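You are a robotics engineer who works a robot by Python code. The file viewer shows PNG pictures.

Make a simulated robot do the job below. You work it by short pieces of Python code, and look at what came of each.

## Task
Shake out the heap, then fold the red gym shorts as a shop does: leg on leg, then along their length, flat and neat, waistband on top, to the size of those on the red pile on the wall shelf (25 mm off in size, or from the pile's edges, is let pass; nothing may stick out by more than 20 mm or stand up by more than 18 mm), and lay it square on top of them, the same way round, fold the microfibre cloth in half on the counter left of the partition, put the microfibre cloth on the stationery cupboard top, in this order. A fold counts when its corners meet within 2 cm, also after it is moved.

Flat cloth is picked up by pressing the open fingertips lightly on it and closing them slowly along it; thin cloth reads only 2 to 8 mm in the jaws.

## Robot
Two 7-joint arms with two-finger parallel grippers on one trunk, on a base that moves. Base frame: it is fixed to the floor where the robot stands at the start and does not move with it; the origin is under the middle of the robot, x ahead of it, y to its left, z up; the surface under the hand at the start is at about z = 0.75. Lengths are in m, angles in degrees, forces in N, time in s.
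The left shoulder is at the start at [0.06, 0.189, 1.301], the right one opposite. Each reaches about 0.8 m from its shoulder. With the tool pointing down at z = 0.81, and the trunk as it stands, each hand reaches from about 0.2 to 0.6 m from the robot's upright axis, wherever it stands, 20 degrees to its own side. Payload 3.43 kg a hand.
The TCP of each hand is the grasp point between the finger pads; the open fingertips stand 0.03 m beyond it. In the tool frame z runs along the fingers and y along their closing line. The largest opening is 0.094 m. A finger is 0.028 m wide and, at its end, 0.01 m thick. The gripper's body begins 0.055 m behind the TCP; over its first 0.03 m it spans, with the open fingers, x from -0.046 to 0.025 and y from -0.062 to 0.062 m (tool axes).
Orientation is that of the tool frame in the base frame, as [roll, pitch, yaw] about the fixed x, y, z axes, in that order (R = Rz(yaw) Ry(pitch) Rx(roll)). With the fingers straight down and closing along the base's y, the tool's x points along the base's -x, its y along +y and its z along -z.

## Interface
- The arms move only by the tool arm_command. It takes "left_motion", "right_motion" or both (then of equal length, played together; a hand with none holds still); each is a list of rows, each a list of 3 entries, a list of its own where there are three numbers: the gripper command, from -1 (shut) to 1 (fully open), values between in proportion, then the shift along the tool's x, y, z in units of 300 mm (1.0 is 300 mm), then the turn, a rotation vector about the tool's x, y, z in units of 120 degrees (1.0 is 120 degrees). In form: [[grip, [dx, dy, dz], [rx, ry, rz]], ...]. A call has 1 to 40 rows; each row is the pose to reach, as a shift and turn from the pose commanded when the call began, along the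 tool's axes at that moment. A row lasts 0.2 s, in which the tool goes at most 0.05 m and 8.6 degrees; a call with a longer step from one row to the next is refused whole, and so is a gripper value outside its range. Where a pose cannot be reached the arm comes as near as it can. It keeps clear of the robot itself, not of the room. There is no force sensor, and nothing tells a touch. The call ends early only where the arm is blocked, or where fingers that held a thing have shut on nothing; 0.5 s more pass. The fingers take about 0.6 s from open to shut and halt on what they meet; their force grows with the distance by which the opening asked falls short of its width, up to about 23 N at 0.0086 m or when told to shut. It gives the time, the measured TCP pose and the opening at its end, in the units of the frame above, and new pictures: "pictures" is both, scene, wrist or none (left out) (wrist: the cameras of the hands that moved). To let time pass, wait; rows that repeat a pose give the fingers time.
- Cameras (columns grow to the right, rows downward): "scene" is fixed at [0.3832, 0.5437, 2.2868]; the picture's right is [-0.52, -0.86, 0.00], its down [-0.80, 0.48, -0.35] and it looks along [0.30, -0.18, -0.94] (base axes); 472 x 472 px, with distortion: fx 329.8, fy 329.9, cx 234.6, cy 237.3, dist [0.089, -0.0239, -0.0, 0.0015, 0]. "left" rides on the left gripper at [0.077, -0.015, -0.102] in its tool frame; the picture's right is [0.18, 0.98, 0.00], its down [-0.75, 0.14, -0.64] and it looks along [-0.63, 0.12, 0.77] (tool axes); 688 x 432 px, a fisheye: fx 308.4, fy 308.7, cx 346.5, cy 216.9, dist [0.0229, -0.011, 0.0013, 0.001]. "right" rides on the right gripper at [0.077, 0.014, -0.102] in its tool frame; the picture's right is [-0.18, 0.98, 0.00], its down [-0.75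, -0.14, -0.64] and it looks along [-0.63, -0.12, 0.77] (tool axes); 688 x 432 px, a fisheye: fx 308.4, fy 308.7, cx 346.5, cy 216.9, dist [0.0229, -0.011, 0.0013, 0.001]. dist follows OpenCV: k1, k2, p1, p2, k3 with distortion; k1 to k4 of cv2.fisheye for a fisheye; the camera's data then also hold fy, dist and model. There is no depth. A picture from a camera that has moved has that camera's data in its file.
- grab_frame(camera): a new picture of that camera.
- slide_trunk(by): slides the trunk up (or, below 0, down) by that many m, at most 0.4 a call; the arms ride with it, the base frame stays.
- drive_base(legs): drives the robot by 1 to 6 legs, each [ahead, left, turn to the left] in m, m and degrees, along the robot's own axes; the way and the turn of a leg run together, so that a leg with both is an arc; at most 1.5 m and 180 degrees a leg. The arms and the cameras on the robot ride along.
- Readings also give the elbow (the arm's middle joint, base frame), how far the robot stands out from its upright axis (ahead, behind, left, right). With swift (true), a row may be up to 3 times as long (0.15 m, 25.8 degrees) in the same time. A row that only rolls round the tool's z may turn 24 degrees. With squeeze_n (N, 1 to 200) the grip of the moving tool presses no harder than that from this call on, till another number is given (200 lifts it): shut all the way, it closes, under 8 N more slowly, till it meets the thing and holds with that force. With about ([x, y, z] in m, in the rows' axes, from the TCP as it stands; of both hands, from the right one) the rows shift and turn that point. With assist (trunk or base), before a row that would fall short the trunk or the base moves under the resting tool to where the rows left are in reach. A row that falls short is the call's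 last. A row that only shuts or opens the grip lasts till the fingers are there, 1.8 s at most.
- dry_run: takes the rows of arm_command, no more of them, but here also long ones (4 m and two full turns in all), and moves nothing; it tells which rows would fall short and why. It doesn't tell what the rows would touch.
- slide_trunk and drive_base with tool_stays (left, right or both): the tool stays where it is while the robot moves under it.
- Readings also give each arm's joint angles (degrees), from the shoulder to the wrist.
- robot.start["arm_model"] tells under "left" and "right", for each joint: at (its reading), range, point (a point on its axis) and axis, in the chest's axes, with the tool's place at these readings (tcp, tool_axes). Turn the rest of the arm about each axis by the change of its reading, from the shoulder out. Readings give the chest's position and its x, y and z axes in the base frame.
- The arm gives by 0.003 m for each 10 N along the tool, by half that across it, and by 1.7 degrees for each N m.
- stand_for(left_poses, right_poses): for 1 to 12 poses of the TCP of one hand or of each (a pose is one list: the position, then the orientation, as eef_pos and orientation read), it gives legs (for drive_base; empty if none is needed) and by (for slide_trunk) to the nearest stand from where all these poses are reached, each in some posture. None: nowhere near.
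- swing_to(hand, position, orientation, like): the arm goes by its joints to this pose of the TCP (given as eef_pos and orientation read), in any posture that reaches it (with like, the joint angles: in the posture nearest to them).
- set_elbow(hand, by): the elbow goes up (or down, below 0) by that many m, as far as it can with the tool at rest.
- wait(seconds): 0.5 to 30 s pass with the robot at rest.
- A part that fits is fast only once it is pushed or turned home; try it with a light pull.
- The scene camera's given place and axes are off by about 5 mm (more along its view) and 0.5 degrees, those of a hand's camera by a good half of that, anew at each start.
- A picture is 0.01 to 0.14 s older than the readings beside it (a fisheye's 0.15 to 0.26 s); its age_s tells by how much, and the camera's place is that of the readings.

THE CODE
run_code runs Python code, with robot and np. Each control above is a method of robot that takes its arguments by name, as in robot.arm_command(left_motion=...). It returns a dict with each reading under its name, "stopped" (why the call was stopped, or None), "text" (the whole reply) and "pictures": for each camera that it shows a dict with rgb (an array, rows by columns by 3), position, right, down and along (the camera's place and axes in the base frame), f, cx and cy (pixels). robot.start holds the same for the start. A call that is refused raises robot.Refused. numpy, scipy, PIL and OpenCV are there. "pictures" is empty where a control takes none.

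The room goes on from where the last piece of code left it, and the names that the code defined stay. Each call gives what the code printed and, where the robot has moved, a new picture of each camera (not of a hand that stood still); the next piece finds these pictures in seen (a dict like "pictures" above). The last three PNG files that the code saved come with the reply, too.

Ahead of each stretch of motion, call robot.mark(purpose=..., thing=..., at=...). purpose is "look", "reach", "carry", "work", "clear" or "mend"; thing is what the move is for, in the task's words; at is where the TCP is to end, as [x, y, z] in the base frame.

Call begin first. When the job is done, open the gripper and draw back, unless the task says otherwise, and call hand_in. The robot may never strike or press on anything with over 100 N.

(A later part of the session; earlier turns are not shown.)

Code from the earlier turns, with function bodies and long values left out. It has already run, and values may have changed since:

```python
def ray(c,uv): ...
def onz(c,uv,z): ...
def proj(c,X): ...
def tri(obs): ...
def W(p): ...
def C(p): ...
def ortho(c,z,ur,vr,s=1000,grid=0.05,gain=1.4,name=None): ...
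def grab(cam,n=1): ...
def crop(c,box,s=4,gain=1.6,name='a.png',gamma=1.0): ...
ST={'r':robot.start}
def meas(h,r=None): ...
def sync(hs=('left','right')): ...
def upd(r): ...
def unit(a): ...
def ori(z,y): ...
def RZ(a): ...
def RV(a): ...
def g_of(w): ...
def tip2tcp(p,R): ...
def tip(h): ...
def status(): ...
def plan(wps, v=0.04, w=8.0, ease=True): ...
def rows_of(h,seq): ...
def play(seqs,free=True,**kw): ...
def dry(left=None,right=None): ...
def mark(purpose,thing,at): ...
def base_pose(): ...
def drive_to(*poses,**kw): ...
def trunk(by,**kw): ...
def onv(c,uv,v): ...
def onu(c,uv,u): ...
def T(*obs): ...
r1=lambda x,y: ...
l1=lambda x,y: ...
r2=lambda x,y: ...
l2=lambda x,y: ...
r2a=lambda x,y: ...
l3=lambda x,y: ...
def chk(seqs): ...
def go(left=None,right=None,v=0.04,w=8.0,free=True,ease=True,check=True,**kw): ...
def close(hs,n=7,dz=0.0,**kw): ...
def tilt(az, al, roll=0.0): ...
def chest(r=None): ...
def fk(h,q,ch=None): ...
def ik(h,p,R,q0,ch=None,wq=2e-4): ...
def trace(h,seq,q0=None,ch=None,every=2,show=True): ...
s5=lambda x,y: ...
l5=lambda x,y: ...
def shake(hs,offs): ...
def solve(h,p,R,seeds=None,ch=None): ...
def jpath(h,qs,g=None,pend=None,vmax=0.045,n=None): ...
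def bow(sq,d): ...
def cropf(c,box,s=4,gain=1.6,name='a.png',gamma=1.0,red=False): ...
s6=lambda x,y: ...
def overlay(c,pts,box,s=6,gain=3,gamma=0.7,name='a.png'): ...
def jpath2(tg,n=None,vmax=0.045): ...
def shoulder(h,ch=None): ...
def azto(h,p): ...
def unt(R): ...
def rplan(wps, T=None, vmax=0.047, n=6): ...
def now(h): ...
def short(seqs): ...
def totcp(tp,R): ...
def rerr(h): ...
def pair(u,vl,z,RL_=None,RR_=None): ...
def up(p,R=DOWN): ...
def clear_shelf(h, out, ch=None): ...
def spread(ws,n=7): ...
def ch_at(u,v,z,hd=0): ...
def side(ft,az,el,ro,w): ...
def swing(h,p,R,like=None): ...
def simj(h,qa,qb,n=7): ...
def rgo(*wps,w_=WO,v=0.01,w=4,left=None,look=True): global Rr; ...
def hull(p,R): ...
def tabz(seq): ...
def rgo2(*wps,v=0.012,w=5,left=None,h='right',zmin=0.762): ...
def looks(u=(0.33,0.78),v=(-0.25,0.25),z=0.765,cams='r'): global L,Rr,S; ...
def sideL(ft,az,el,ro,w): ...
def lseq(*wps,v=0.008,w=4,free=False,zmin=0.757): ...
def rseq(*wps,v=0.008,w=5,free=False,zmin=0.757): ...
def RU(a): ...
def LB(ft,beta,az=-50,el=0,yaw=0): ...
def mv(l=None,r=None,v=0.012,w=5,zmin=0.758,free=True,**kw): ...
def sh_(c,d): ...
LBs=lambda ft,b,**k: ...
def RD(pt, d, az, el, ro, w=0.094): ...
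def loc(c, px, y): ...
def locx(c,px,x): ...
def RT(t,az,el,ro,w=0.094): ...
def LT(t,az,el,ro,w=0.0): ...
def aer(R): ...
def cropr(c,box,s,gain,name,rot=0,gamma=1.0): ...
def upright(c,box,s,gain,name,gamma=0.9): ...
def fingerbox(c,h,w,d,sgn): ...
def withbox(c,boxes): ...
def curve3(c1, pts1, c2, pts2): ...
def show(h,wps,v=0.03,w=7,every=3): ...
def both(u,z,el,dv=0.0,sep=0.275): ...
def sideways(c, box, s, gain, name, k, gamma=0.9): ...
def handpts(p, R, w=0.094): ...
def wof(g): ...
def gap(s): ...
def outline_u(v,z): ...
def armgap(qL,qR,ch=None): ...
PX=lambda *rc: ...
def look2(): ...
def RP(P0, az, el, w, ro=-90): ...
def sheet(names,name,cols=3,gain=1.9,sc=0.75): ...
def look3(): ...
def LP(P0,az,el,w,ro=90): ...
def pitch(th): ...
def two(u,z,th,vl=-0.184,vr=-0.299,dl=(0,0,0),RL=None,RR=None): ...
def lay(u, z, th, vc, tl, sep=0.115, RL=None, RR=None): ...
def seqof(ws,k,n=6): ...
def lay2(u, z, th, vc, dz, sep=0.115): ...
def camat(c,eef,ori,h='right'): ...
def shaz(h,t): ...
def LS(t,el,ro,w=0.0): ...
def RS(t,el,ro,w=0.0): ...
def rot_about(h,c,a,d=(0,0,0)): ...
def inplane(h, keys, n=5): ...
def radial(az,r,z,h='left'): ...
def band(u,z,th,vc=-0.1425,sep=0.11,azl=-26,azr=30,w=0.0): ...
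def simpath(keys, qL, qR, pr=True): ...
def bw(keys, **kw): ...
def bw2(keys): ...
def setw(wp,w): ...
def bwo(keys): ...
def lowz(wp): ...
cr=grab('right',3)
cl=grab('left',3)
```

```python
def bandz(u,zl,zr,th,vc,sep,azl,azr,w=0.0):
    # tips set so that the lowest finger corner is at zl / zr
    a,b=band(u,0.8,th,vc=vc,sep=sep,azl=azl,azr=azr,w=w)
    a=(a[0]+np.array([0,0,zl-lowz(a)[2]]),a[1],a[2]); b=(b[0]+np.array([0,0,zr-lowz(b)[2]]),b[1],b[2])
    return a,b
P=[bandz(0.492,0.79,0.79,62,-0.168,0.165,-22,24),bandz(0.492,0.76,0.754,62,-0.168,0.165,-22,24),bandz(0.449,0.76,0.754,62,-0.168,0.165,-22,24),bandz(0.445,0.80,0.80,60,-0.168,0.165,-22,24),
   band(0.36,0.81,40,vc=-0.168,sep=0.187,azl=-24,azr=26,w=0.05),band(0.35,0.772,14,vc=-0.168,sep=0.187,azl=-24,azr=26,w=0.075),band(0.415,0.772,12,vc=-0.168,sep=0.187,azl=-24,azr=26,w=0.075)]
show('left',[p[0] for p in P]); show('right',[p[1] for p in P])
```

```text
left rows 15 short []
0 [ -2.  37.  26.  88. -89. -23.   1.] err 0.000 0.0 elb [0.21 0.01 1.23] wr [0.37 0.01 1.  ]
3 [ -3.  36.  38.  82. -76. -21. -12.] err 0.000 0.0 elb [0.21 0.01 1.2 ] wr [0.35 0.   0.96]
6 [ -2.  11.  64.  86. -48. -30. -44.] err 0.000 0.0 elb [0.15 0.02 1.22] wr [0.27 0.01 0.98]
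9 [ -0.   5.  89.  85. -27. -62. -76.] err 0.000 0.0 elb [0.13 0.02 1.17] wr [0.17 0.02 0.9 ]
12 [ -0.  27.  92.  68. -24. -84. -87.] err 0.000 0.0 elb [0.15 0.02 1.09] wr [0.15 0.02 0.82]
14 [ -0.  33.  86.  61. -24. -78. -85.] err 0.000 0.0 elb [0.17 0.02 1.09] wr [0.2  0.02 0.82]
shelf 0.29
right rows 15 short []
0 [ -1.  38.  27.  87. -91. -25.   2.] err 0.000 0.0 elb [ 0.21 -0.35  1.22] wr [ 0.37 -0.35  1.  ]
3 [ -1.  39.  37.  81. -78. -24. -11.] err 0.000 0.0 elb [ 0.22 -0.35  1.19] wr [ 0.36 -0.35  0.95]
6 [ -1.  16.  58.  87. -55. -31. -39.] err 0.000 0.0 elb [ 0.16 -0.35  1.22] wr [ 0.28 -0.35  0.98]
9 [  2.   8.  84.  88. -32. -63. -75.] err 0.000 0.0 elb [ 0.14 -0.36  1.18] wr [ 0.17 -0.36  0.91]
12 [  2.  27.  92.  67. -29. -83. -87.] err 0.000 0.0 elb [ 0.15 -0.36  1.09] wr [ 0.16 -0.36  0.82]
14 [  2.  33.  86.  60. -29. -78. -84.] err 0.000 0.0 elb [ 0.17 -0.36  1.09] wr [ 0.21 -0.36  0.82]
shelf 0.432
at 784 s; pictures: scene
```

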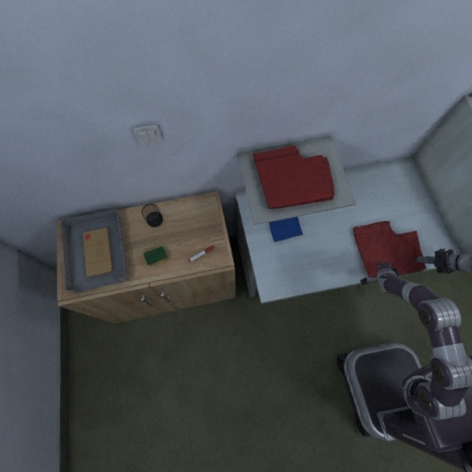

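```python
sync()
P=[bandz(0.49,0.79,0.79,62,-0.168,0.165,-22,24),bandz(0.49,0.760,0.754,62,-0.168,0.165,-22,24)]
mark('work','red gym shorts: slide the fold edge over the counter edge',(0.477,-0.168,0.79))
mv(l=[p[0] for p in P],r=[p[1] for p in P],v=0.012,w=5)
status()
```

```text
w 0.0 0.0 qL [-2.1, 45.0, 26.9, 80.5, -86.8, -21.2, -1.5] qR [-1.5, 46.4, 27.4, 78.9, -87.5, -23.6, -1.5] tabz 0.794
t 785.6 stopped None base [-0.1014 -0.1687] 0.0 chest z 1.0586
  left tcp [ 0.4774 -0.0739  0.7947] tip [ 0.4904 -0.0852  0.7701] z [ 0.43 -0.38 -0.82] y [ 0.88 -0.    0.47] w 0.0 err [0. 0. 0.] 
      q [-2.1, 45.0, 26.9, 80.5, -86.8, -21.2, -1.5] elb [0.231 0.01  1.188]
  right tcp [ 0.4774 -0.2627  0.7884] tip [ 0.4901 -0.2504  0.7642] z [ 0.42  0.41 -0.81] y [-0.88 -0.   -0.47] w 0.0 err [0. 0. 0.] 
      q [-1.5, 46.4, 27.4, 78.9, -87.5, -23.6, -1.5] elb [ 0.233 -0.35   1.18 ]
at 786 s; pictures: scene, right, left
```

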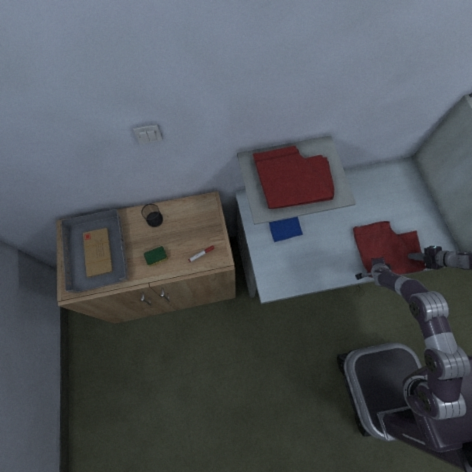

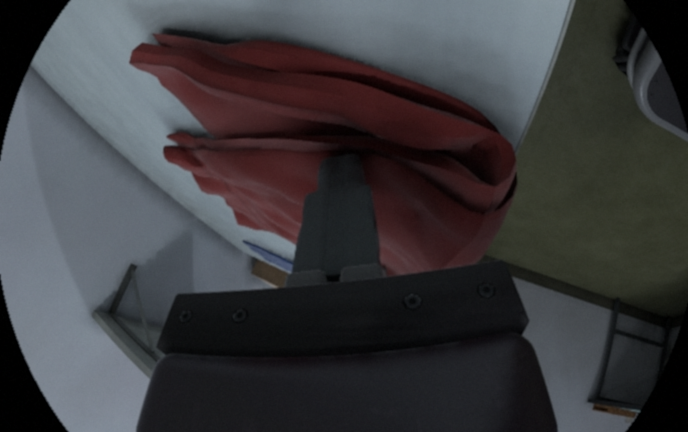

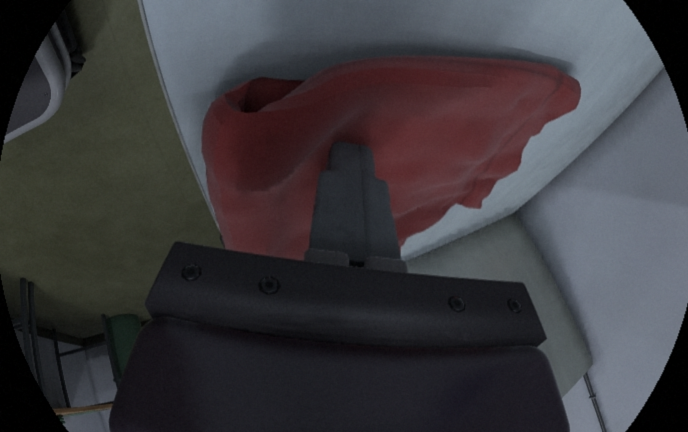

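```python
p=bandz(0.49,0.757,0.751,62,-0.168,0.165,-22,24)
mv(l=[p[0]],r=[p[1]],v=0.012,w=5)
status(); print(ST['err'])
```

```text
w 0.0 0.0 qL [-2.3, 44.8, 28.0, 79.9, -85.0, -20.8, -2.8] qR [-1.6, 45.9, 29.1, 78.1, -84.8, -23.3, -4.1] tabz 0.791
t 790.1 stopped None base [-0.1014 -0.1687] 0.0 chest z 1.0587
  left tcp [ 0.4769 -0.0745  0.793 ] tip [ 0.4901 -0.0857  0.7685] z [ 0.44 -0.37 -0.82] y [0.88 0.   0.47] w 0.0 err [0. 0. 0.] 
      q [-2.3, 44.8, 28.0, 79.9, -85.0, -20.8, -2.8] elb [0.23  0.009 1.186]
  right tcp [ 0.4769 -0.2628  0.7856] tip [ 0.4899 -0.2506  0.7615] z [ 0.44  0.41 -0.8 ] y [-0.88  0.   -0.48] w 0.0 err [0. 0. 0.] 
      q [-1.6, 45.9, 29.1, 78.1, -84.8, -23.3, -4.1] elb [ 0.233 -0.349  1.177]
{'left': array([-0.    , -0.0002,  0.0021]), 'right': array([-0.0003, -0.0001,  0.0007])}
at 790 s; pictures: scene
```

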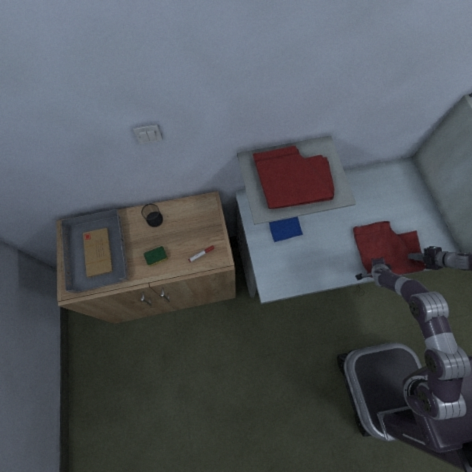

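```python
p0=bandz(0.488,0.7575,0.750,62,-0.168,0.165,-22,24)
p=bandz(0.444,0.7575,0.750,62,-0.168,0.165,-22,24)
mv(l=[p0[0],p[0]],r=[p0[1],p[1]],v=0.007,w=5)
status(); print(ST['err'])
c=grab('scene',3)
ortho(c,0.765,(0.3,0.8),(-0.45,0.05),s=1700,name='a.png')
```

```text
w 0.0 0.0 qL [-2.5, 33.4, 42.1, 82.5, -70.7, -22.0, -17.9] qR [-2.0, 35.7, 40.9, 82.0, -72.6, -23.9, -17.1] tabz 0.79
t 792.0 stopped None base [-0.1014 -0.1687] 0.0 chest z 1.0586
  left tcp [ 0.4321 -0.074   0.7921] tip [ 0.4454 -0.0853  0.7677] z [ 0.44 -0.37 -0.81] y [0.88 0.01 0.48] w 0.0 err [0. 0. 0.] 
      q [-2.5, 33.4, 42.1, 82.5, -70.7, -22.0, -17.9] elb [0.207 0.008 1.198]
  right tcp [ 0.4323 -0.2627  0.7856] tip [ 0.4452 -0.2507  0.7614] z [ 0.43  0.4  -0.81] y [-0.88 -0.   -0.47] w 0.0 err [0. 0. 0.] 
      q [-2.0, 35.7, 40.9, 82.0, -72.6, -23.9, -17.1] elb [ 0.211 -0.348  1.191]
{'left': array([0.0011, 0.0003, 0.0007]), 'right': array([0.0011, 0.    , 0.0017])}
at 792 s; pictures: scene, right, left, a.png
```

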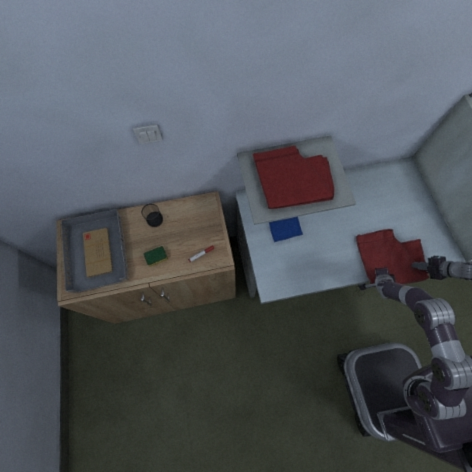

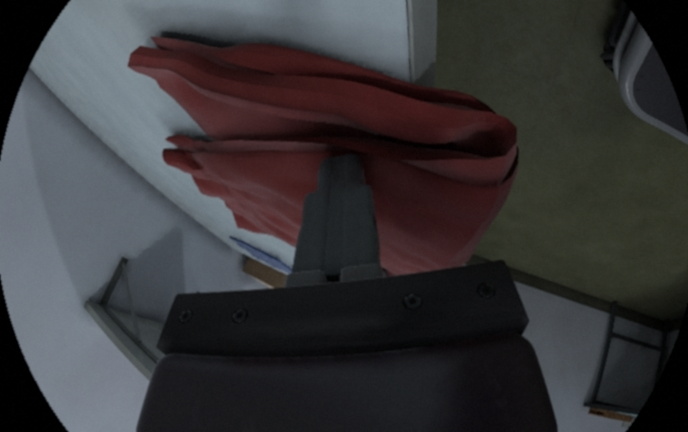

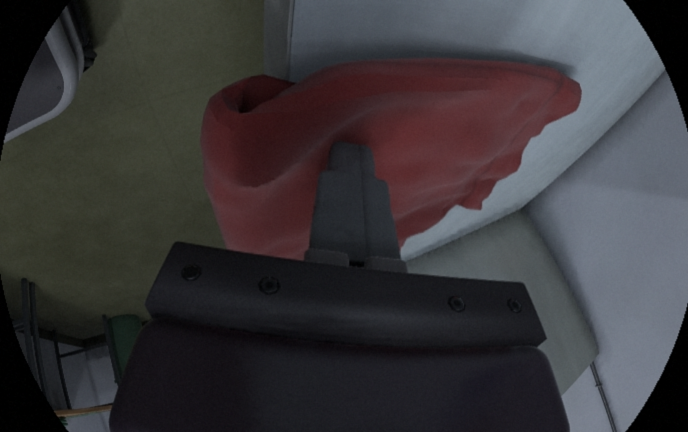

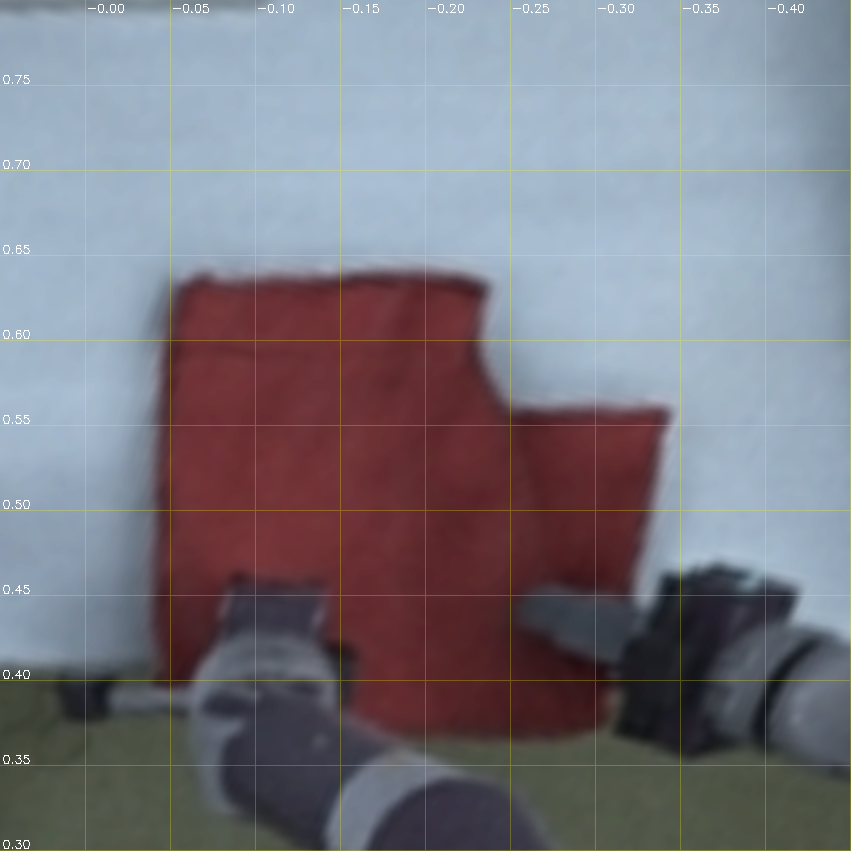

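```python
P=[bandz(0.443,0.80,0.80,60,-0.168,0.165,-22,24),
   band(0.385,0.825,44,vc=-0.168,sep=0.175,azl=-23,azr=25,w=0.04),
   band(0.34,0.795,24,vc=-0.168,sep=0.187,azl=-24,azr=26,w=0.07),
   band(0.345,0.768,12,vc=-0.168,sep=0.187,azl=-24,azr=26,w=0.075)]
mark('reach','red gym shorts: fold edge',(0.32,-0.168,0.775))
mv(l=[p[0] for p in P],r=[p[1] for p in P],v=0.02,w=6,zmin=0.758)
status()
c=grab('scene',3)
ortho(c,0.765,(0.3,0.8),(-0.45,0.05),s=1700,name='a.png')
```

```text
w 0.0741 0.0749 qL [0.6, 31.3, 87.7, 74.3, -24.6, -90.8, -90.9] qR [2.5, 32.0, 86.8, 73.9, -28.8, -90.2, -90.4] tabz 0.846
t 794.8 stopped None base [-0.1015 -0.1688] 0.0 chest z 1.0548
  left tcp [ 0.316  -0.0619  0.7711] tip [ 0.3427 -0.0741  0.7652] z [ 0.89 -0.41 -0.2 ] y [ 0.21 -0.01  0.98] w 0.0741 err [0. 0. 0.] 
      q [0.6, 31.3, 87.7, 74.3, -24.6, -90.8, -90.9] elb [0.161 0.022 1.083]
  right tcp [ 0.3172 -0.2749  0.7719] tip [ 0.3436 -0.2616  0.7662] z [ 0.88  0.44 -0.19] y [-0.22  0.   -0.98] w 0.0749 err [0. 0. 0.] 
      q [2.5, 32.0, 86.8, 73.9, -28.8, -90.2, -90.4] elb [ 0.163 -0.367  1.083]
at 795 s; pictures: scene, right, left, a.png
```

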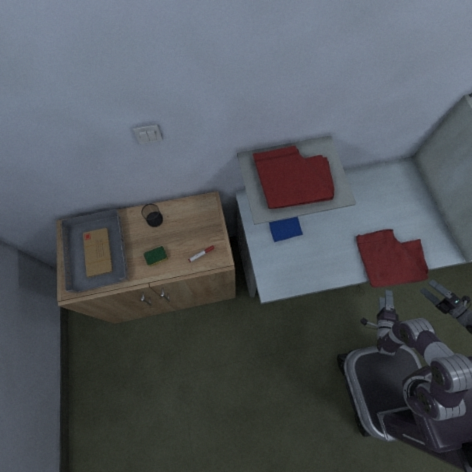

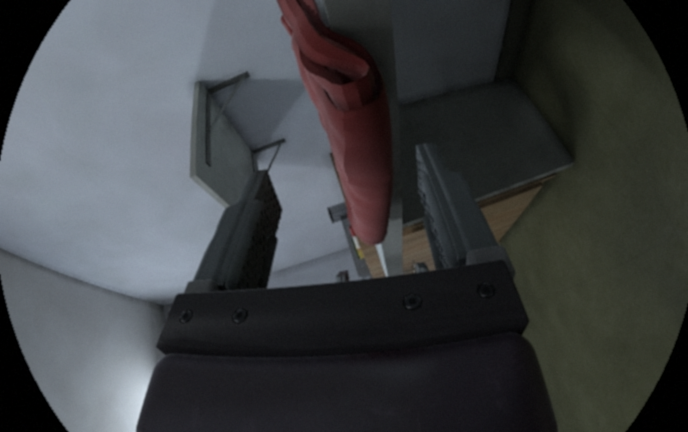

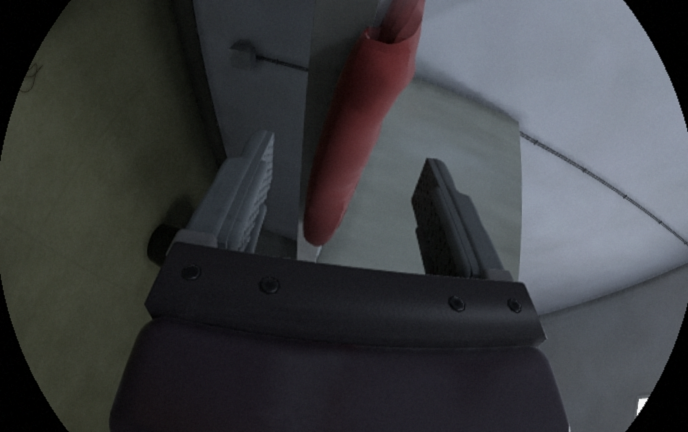

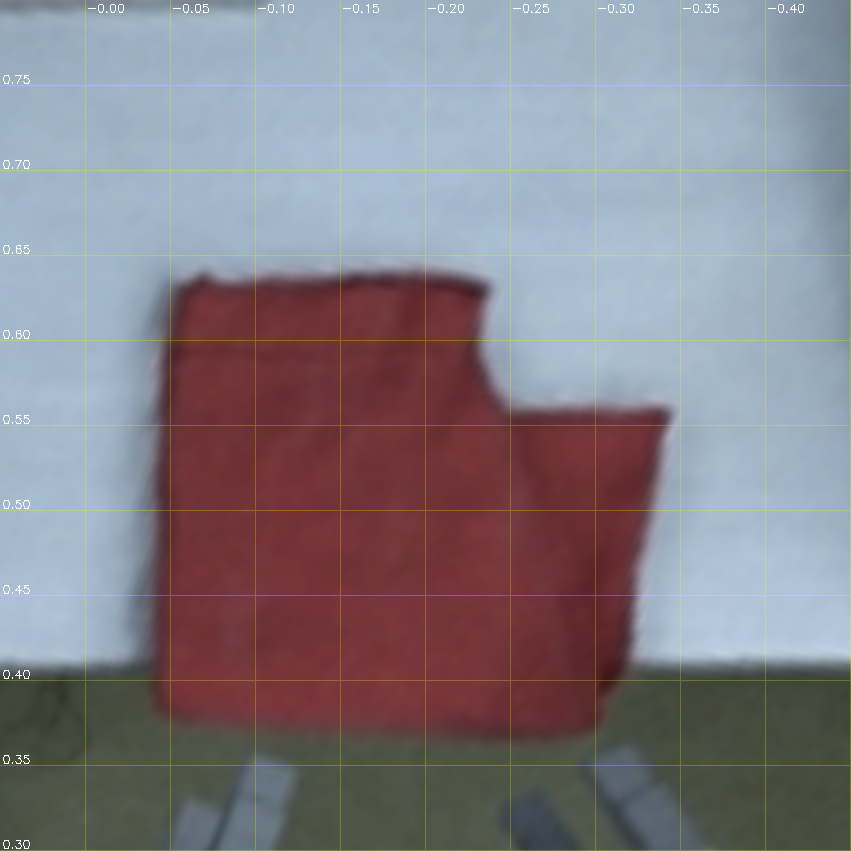

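```python
cr=grab('right',3); cl=grab('left',3)
print('L end front',T((cl,(387,43)),(cr,(370,244))))
print('L end top',T((cl,(419,35)),(cr,(353,232))))
print('L end bottom',T((cl,(365,36)),(cr,(385,235))))
print('R end front',T((cl,(316,245)),(cr,(355,108))))
print('R end bottom',T((cl,(305,235)),(cr,(383,92))))
print('R end top',T((cl,(333,232)),(cr,(328,95))))
sideways(cl,(280,0,450,270),4,1.8,'b.png',-1)
sideways(cr,(260,0,430,270),4,2.2,'c.png',1)
```

```text
L end front (array([ 0.383 , -0.0259,  0.7651]), [0.0005, 0.0005])
L end top (array([ 0.4053, -0.0275,  0.7794]), [0.0013, 0.0013])
L end bottom (array([ 0.3872, -0.0287,  0.7488]), [0.0046, 0.0046])
R end front (array([ 0.3712, -0.2709,  0.7528]), [0.0016, 0.0016])
R end bottom (array([ 0.3773, -0.2702,  0.7362]), [0.0029, 0.0029])
R end top (array([ 0.3913, -0.2674,  0.7645]), [0.003, 0.003])
at 795 s; pictures: b.png, c.png
```

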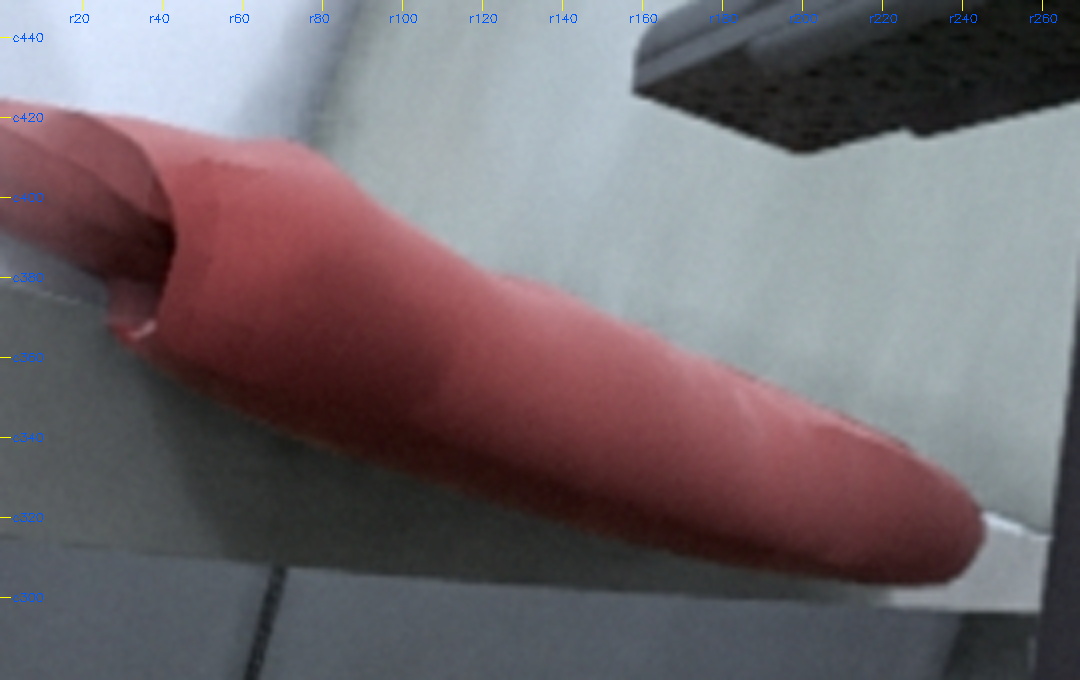

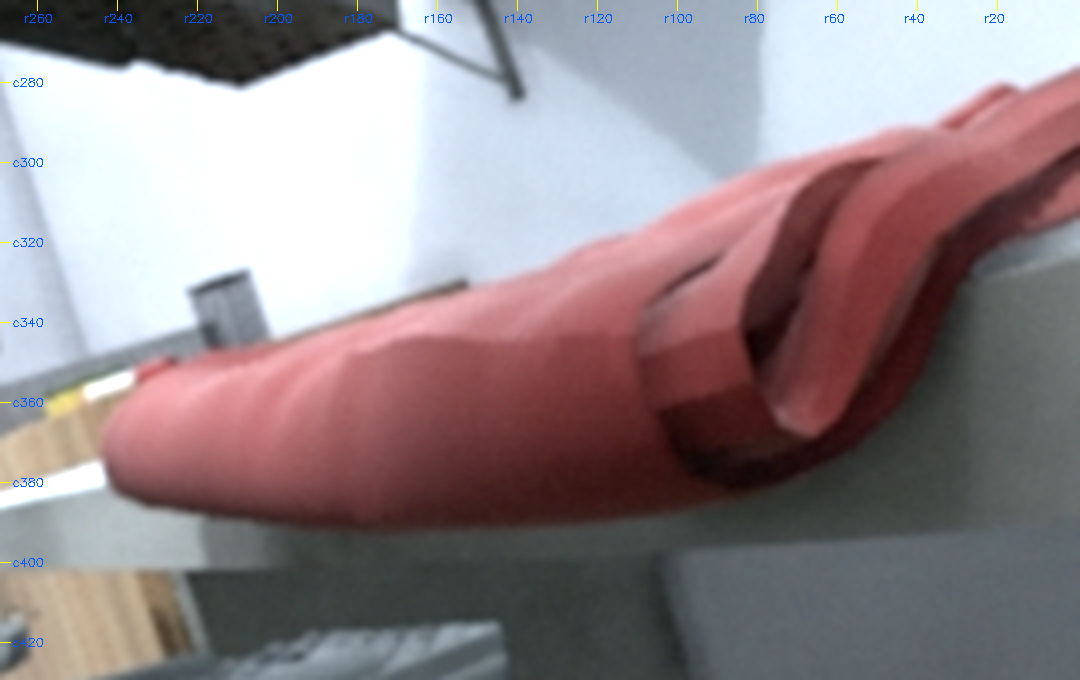

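```python
VC2=-0.156; SEP2=0.174
def bandP(uP,zP,th,w,vc=None,sep=None,azl=-22,azr=24):
    # lower pad's tip at (uP,zP)
    t=np.radians(th); ww=max(w,0.009)
    return band(uP+np.sin(t)*ww/2,zP+np.cos(t)*ww/2,th,vc=VC2 if vc is None else vc,sep=SEP2 if sep is None else sep,azl=azl,azr=azr,w=w)
P=[bandP(0.36,0.724,10,0.075),bandP(0.405,0.724,10,0.075),bandP(0.406,0.748,10,0.055)]
mark('reach','red gym shorts: fold edge',(0.383,-0.156,0.78))
mv(l=[p[0] for p in P],r=[p[1] for p in P],v=0.012,w=5,zmin=0.758)
status(); print(ST['err'])
```

```text
w 0.0551 0.0555 qL [-0.2, 36.3, 78.5, 69.3, -21.9, -84.2, -87.5] qR [-4.6, 37.5, 77.0, 69.4, -19.7, -84.6, -87.4] tabz 9
t 796.8 stopped None base [-0.1014 -0.1687] 0.0 chest z 1.0565
  left tcp [ 0.3841 -0.0579  0.7794] tip [ 0.4114 -0.0692  0.7744] z [ 0.91 -0.38 -0.17] y [0.18 0.   0.98] w 0.0551 err [0. 0. 0.] 
      q [-0.2, 36.3, 78.5, 69.3, -21.9, -84.2, -87.5] elb [0.181 0.019 1.087]
  right tcp [ 0.3839 -0.2549  0.7796] tip [ 0.4109 -0.2427  0.7748] z [ 0.9   0.41 -0.16] y [-0.17 -0.   -0.98] w 0.0555 err [0. 0. 0.] 
      q [-4.6, 37.5, 77.0, 69.4, -19.7, -84.6, -87.4] elb [ 0.183 -0.339  1.085]
{'left': array([ 0.0007, -0.0002, -0.0005]), 'right': array([ 0.0001,  0.0003, -0.0002])}
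at 797 s; pictures: scene, right, left
```

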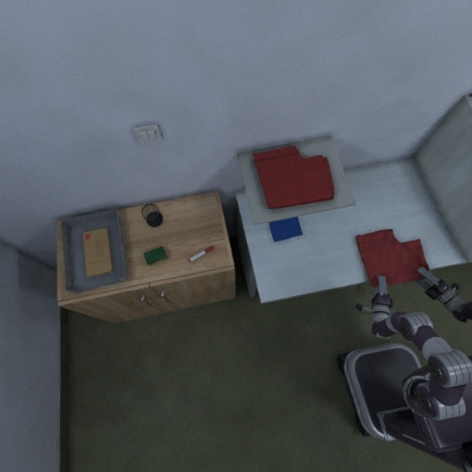

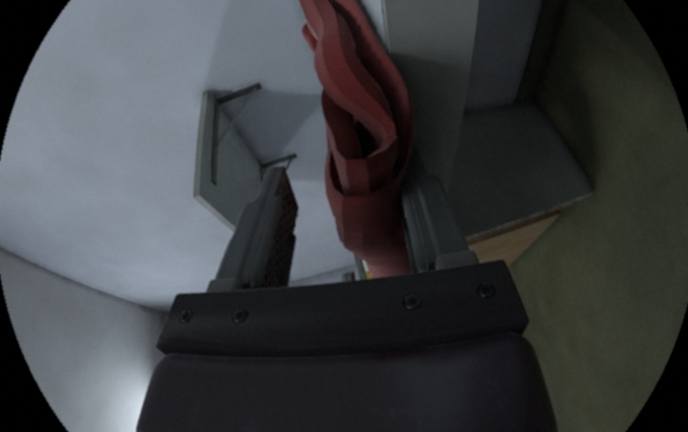

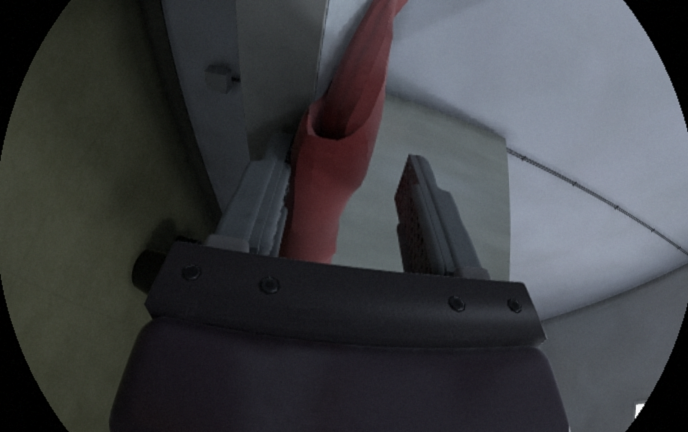

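```python
Lk=[bandP(0.406,0.760,10,0.05)[0],bandP(0.407,0.768,10,0.044)[0],bandP(0.413,0.768,10,0.040)[0],bandP(0.413,0.768,10,0.028)[0],bandP(0.413,0.768,10,0.017)[0],bandP(0.413,0.768,10,0.0)[0]]
Rk=[bandP(0.406,0.760,10,0.05)[1],bandP(0.407,0.768,10,0.044)[1],bandP(0.408,0.768,10,0.040)[1],bandP(0.408,0.768,10,0.028)[1],bandP(0.408,0.768,10,0.017)[1],bandP(0.408,0.768,10,0.0)[1]]
play({'left':Lk+[Lk[-1]],'right':Rk+[Rk[-1]]})
status(); print(ST['err'])
```

```text
t 798.8 stopped None base [-0.1014 -0.1687] 0.0 chest z 1.0565
  left tcp [ 0.3858 -0.0575  0.7778] tip [ 0.4132 -0.0688  0.773 ] z [ 0.91 -0.38 -0.16] y [ 0.17 -0.    0.98] w 0.0091 err [0. 0. 0.] 
      q [-0.1, 37.1, 78.3, 68.4, -22.0, -84.4, -87.8] elb [0.181 0.019 1.084]
  right tcp [ 0.3811 -0.255   0.7767] tip [ 0.4081 -0.2428  0.772 ] z [ 0.9   0.41 -0.16] y [-0.17  0.   -0.98] w 0.0114 err [0. 0. 0.] 
      q [-4.5, 38.2, 77.3, 69.0, -19.8, -85.3, -87.5] elb [ 0.182 -0.34   1.082]
{'left': array([-0.0006,  0.0003,  0.0005]), 'right': array([-0.0007,  0.0002, -0.0005])}
at 799 s; pictures: scene, right, left
```

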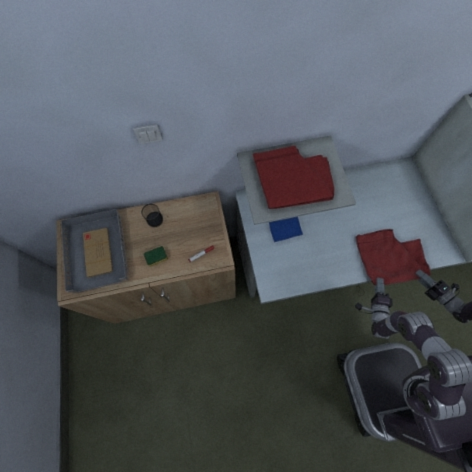

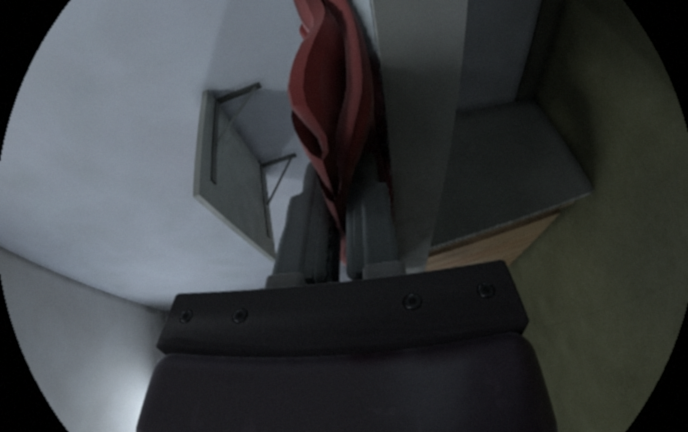

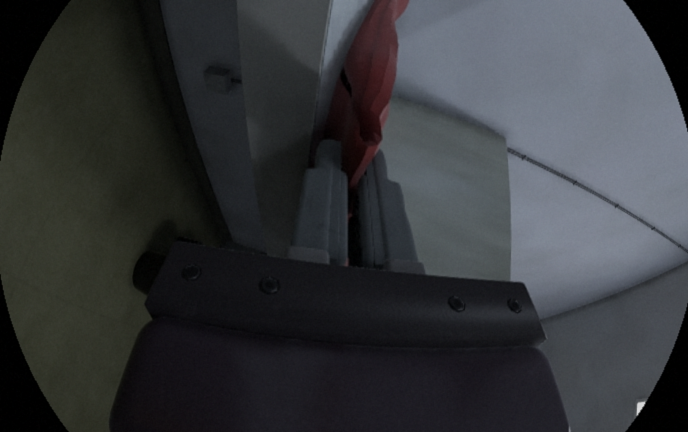

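```python
c=grab('scene',4)
ortho(c,0.765,(0.3,0.8),(-0.45,0.05),s=1700,name='a.png')
tl,tr=tip('left'),tip('right'); print(tl,tr)
DU=0.0025   # left tip is 5 mm further ahead than the right
def fe(u,z,th,vc=None,w=0.0,yaw=0.0,azl=-22,azr=24,sep=None):
    vc=VC2 if vc is None else vc; sep=SEP2 if sep is None else sep
    a,b=band(u,z,th,vc=vc,sep=sep,azl=azl,azr=azr,w=w)
    t=np.radians(th); d=np.array([np.cos(t),0,-np.sin(t)])*DU
    a=(a[0]+d,a[1],a[2]); b=(b[0]-d,b[1],b[2])
    if yaw:
        Rz=RZ(yaw); c0=np.array([u,vc,z])
        a=(c0+Rz@(a[0]-c0),Rz@a[1],a[2]); b=(c0+Rz@(b[0]-c0),Rz@b[1],b[2])
    return a,b
P=[fe(0.412,0.80,14),fe(0.43,0.88,28),fe(0.46,0.97,40),fe(0.485,1.04,45),fe(0.49,1.115,45)]
show('left',[p[0] for p in P]); show('right',[p[1] for p in P])
```

```text
[ 0.4132 -0.0688  0.773 ] [ 0.4081 -0.2428  0.772 ]
left rows 13 short []
0 [ -0.  34.  78.  72. -22. -82. -87.] err 0.000 0.0 elb [0.18 0.02 1.1 ] wr [0.2  0.02 0.83]
3 [ -0.   9.  66.  94. -26. -56. -74.] err 0.000 0.0 elb [0.15 0.02 1.22] wr [0.23 0.02 0.96]
6 [ -0.   5.  42. 101. -50. -29. -44.] err 0.000 0.0 elb [0.11 0.02 1.3 ] wr [0.29 0.02 1.09]
9 [  -0.   17.    8.  104. -105.  -22.   16.] err 0.000 0.0 elb [0.1  0.02 1.34] wr [0.33 0.02 1.2 ]
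12 [  -0.   17.   -1.  100. -130.  -29.   44.] err 0.000 0.0 elb [0.08 0.02 1.35] wr [0.34 0.02 1.27]
shelf 0.229
right rows 13 short []
0 [ -4.  35.  77.  72. -20. -83. -87.] err 0.000 0.0 elb [ 0.18 -0.34  1.1 ] wr [ 0.2  -0.34  0.82]
3 [ -4.  10.  65.  94. -25. -57. -74.] err 0.000 0.0 elb [ 0.15 -0.34  1.22] wr [ 0.23 -0.34  0.96]
6 [ -3.   5.  42. 101. -48. -30. -44.] err 0.000 0.0 elb [ 0.11 -0.35  1.3 ] wr [ 0.28 -0.34  1.09]
9 [  -3.   16.    8.  104. -103.  -23.   16.] err 0.000 0.0 elb [ 0.1  -0.35  1.34] wr [ 0.33 -0.34  1.2 ]
12 [  -3.   17.   -1.  100. -128.  -29.   44.] err 0.000 0.0 elb [ 0.08 -0.35  1.35] wr [ 0.34 -0.34  1.27]
shelf 0.366
at 801 s; pictures: scene, a.png
```

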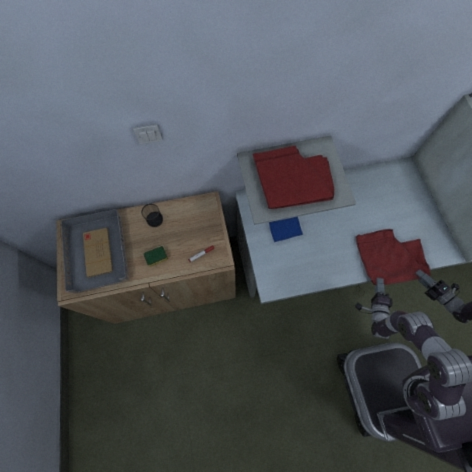

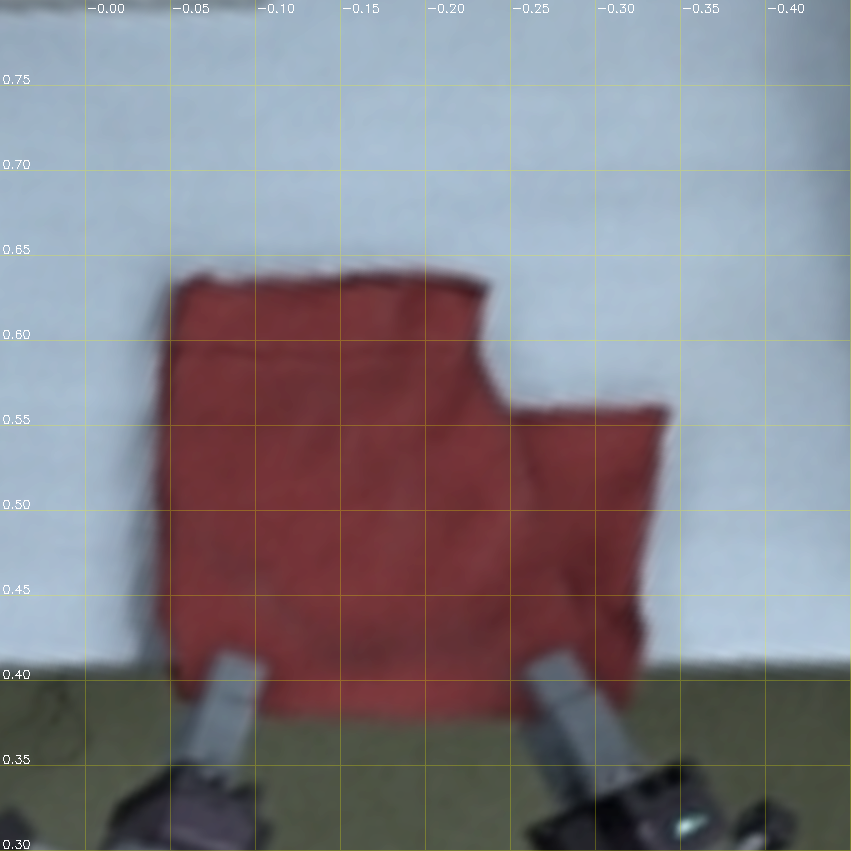

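```python
mark('carry','red gym shorts',(0.47,-0.156,1.135))
mv(l=[p[0] for p in P],r=[p[1] for p in P],v=0.016,w=4,zmin=0.758)
status()
c=grab('scene',3)
ortho(c,0.765,(0.25,0.85),(-0.6,0.0),s=1300,name='a.png')
```

```text
w 0.0087 0.011 qL [0.1, 17.3, -3.1, 101.6, -128.7, -28.9, 42.7] qR [-3.0, 17.4, -3.6, 101.7, -128.2, -28.2, 44.1] tabz 0.966
t 806.5 stopped None base [-0.1014 -0.1687] 0.0 chest z 1.0565
  left tcp [ 0.4723 -0.0568  1.1326] tip [ 0.492  -0.0681  1.113 ] z [ 0.66 -0.38 -0.65] y [0.71 0.   0.71] w 0.0087 err [0. 0. 0.] 
      q [0.1, 17.3, -3.1, 101.6, -128.7, -28.9, 42.7] elb [0.076 0.021 1.354]
  right tcp [ 0.4696 -0.2552  1.1359] tip [ 0.4891 -0.243   1.1166] z [ 0.65  0.41 -0.64] y [-0.71  0.   -0.71] w 0.011 err [0. 0. 0.] 
      q [-3.0, 17.4, -3.6, 101.7, -128.2, -28.2, 44.1] elb [ 0.075 -0.351  1.354]
at 808 s; pictures: scene, right, left, a.png
```

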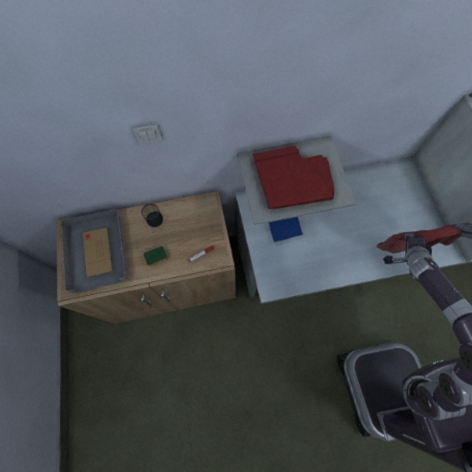

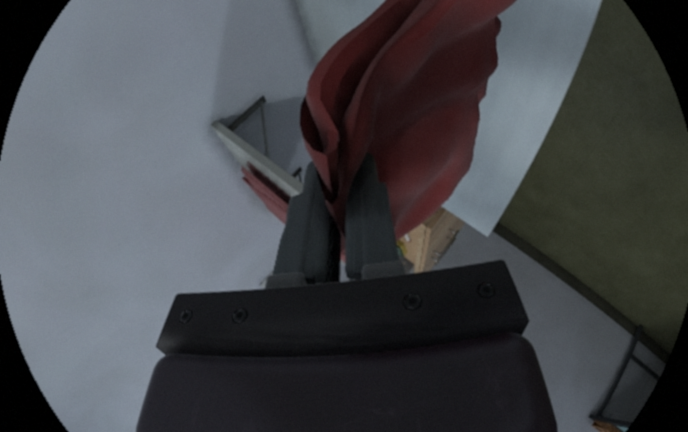

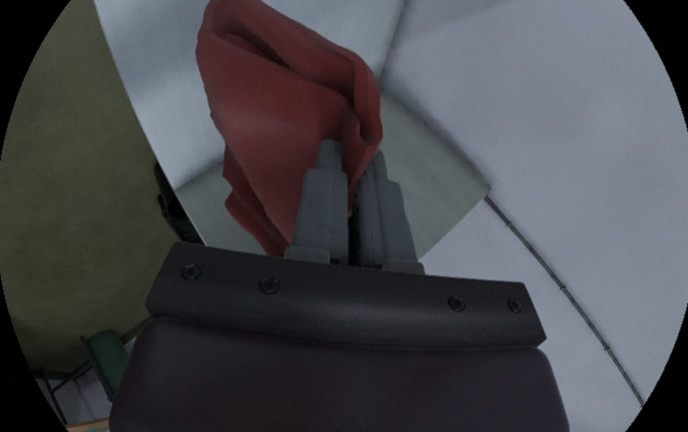

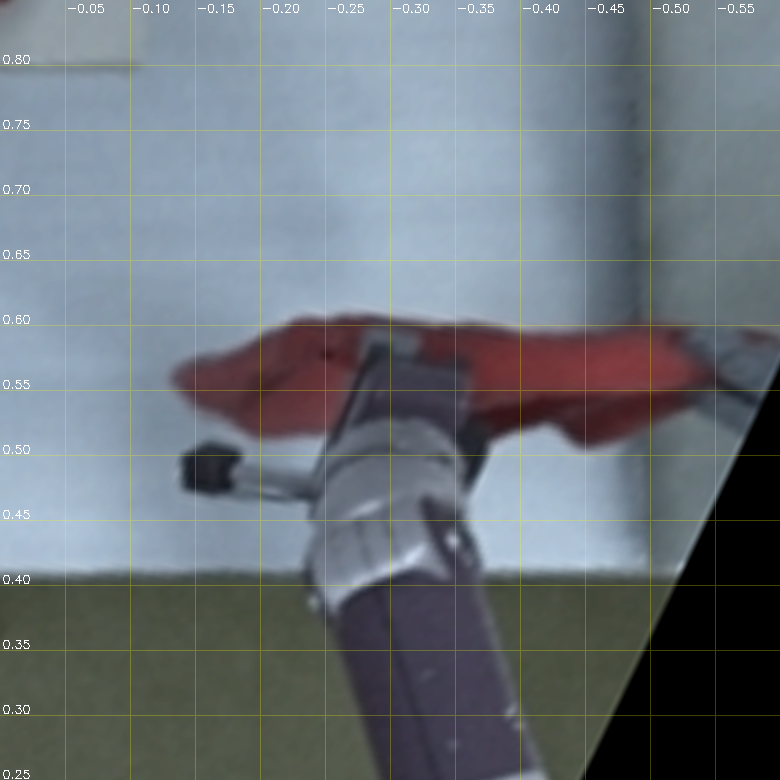

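```python
mark('carry','red gym shorts',(0.81,0.285,1.435))
trunk(0.30)
status()
drive_to((0.235,0.272,0))
status()
c=grab('scene',3)
```

```text
t 812.7 stopped None base [-0.1014 -0.1687] 0.0 chest z 1.3583
  left tcp [ 0.4733 -0.057   1.4314] tip [ 0.493  -0.0683  1.4118] z [ 0.66 -0.38 -0.65] y [0.71 0.   0.71] w 0.0087 err [0. 0. 0.] 
      q [0.0, 18.1, -4.3, 102.5, -127.9, -28.5, 41.9] elb [0.078 0.02  1.656]
  right tcp [ 0.4695 -0.255   1.4357] tip [ 0.489  -0.2428  1.4164] z [ 0.65  0.4  -0.64] y [-0.71  0.   -0.71] w 0.011 err [0. 0. 0.] 
      q [-3.0, 17.7, -4.2, 102.4, -127.6, -28.0, 43.4] elb [ 0.076 -0.351  1.656]
t 816.1 stopped None base [0.2417 0.28  ] -0.2 chest z 1.3584
  left tcp [0.817  0.3888 1.4325] tip [0.8366 0.3774 1.4129] z [ 0.65 -0.38 -0.65] y [0.71 0.   0.71] w 0.0087 err [0. 0. 0.] 
      q [-0.1, 17.6, -4.4, 102.9, -128.2, -28.5, 42.2] elb [0.42  0.466 1.657]
  right tcp [0.8135 0.191  1.4364] tip [0.833  0.203  1.4171] z [ 0.65  0.4  -0.64] y [-0.71  0.   -0.71] w 0.011 err [0. 0. 0.] 
      q [-2.8, 17.4, -4.2, 102.7, -127.5, -28.1, 43.2] elb [0.416 0.095 1.657]
at 818 s; pictures: scene, right, left
```

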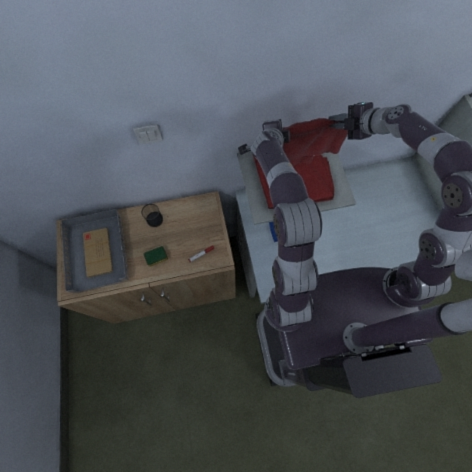

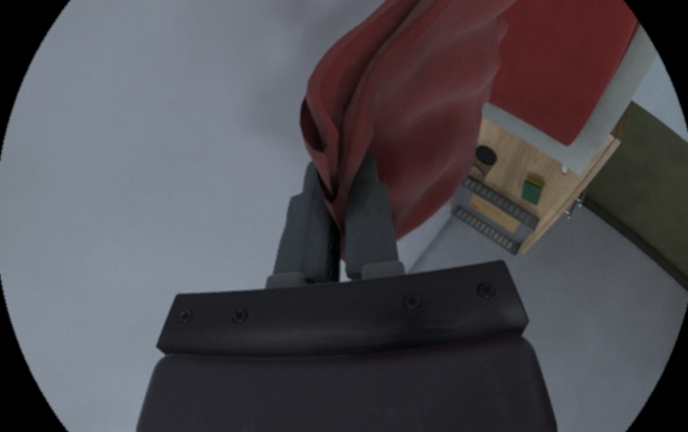

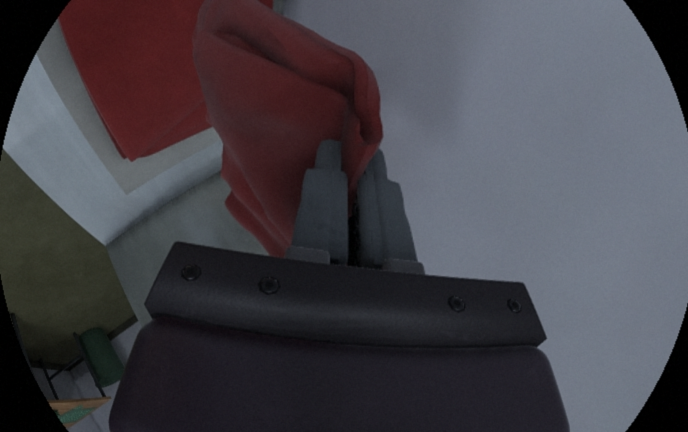

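```python
c_pile=c0=None
cs=grab('scene',4); cr=grab('right',3); cl=grab('left',3)
cropf(cs,(230,105,370,225),s=7,gain=1.8,name='a.png')
cropf(cr,(440,0,688,200),s=4,gain=2.0,name='b.png')
cropf(cl,(30,0,310,270),s=3.5,gain=2.0,name='c.png')
```

```text
at 819 s; pictures: a.png, b.png, c.png
```

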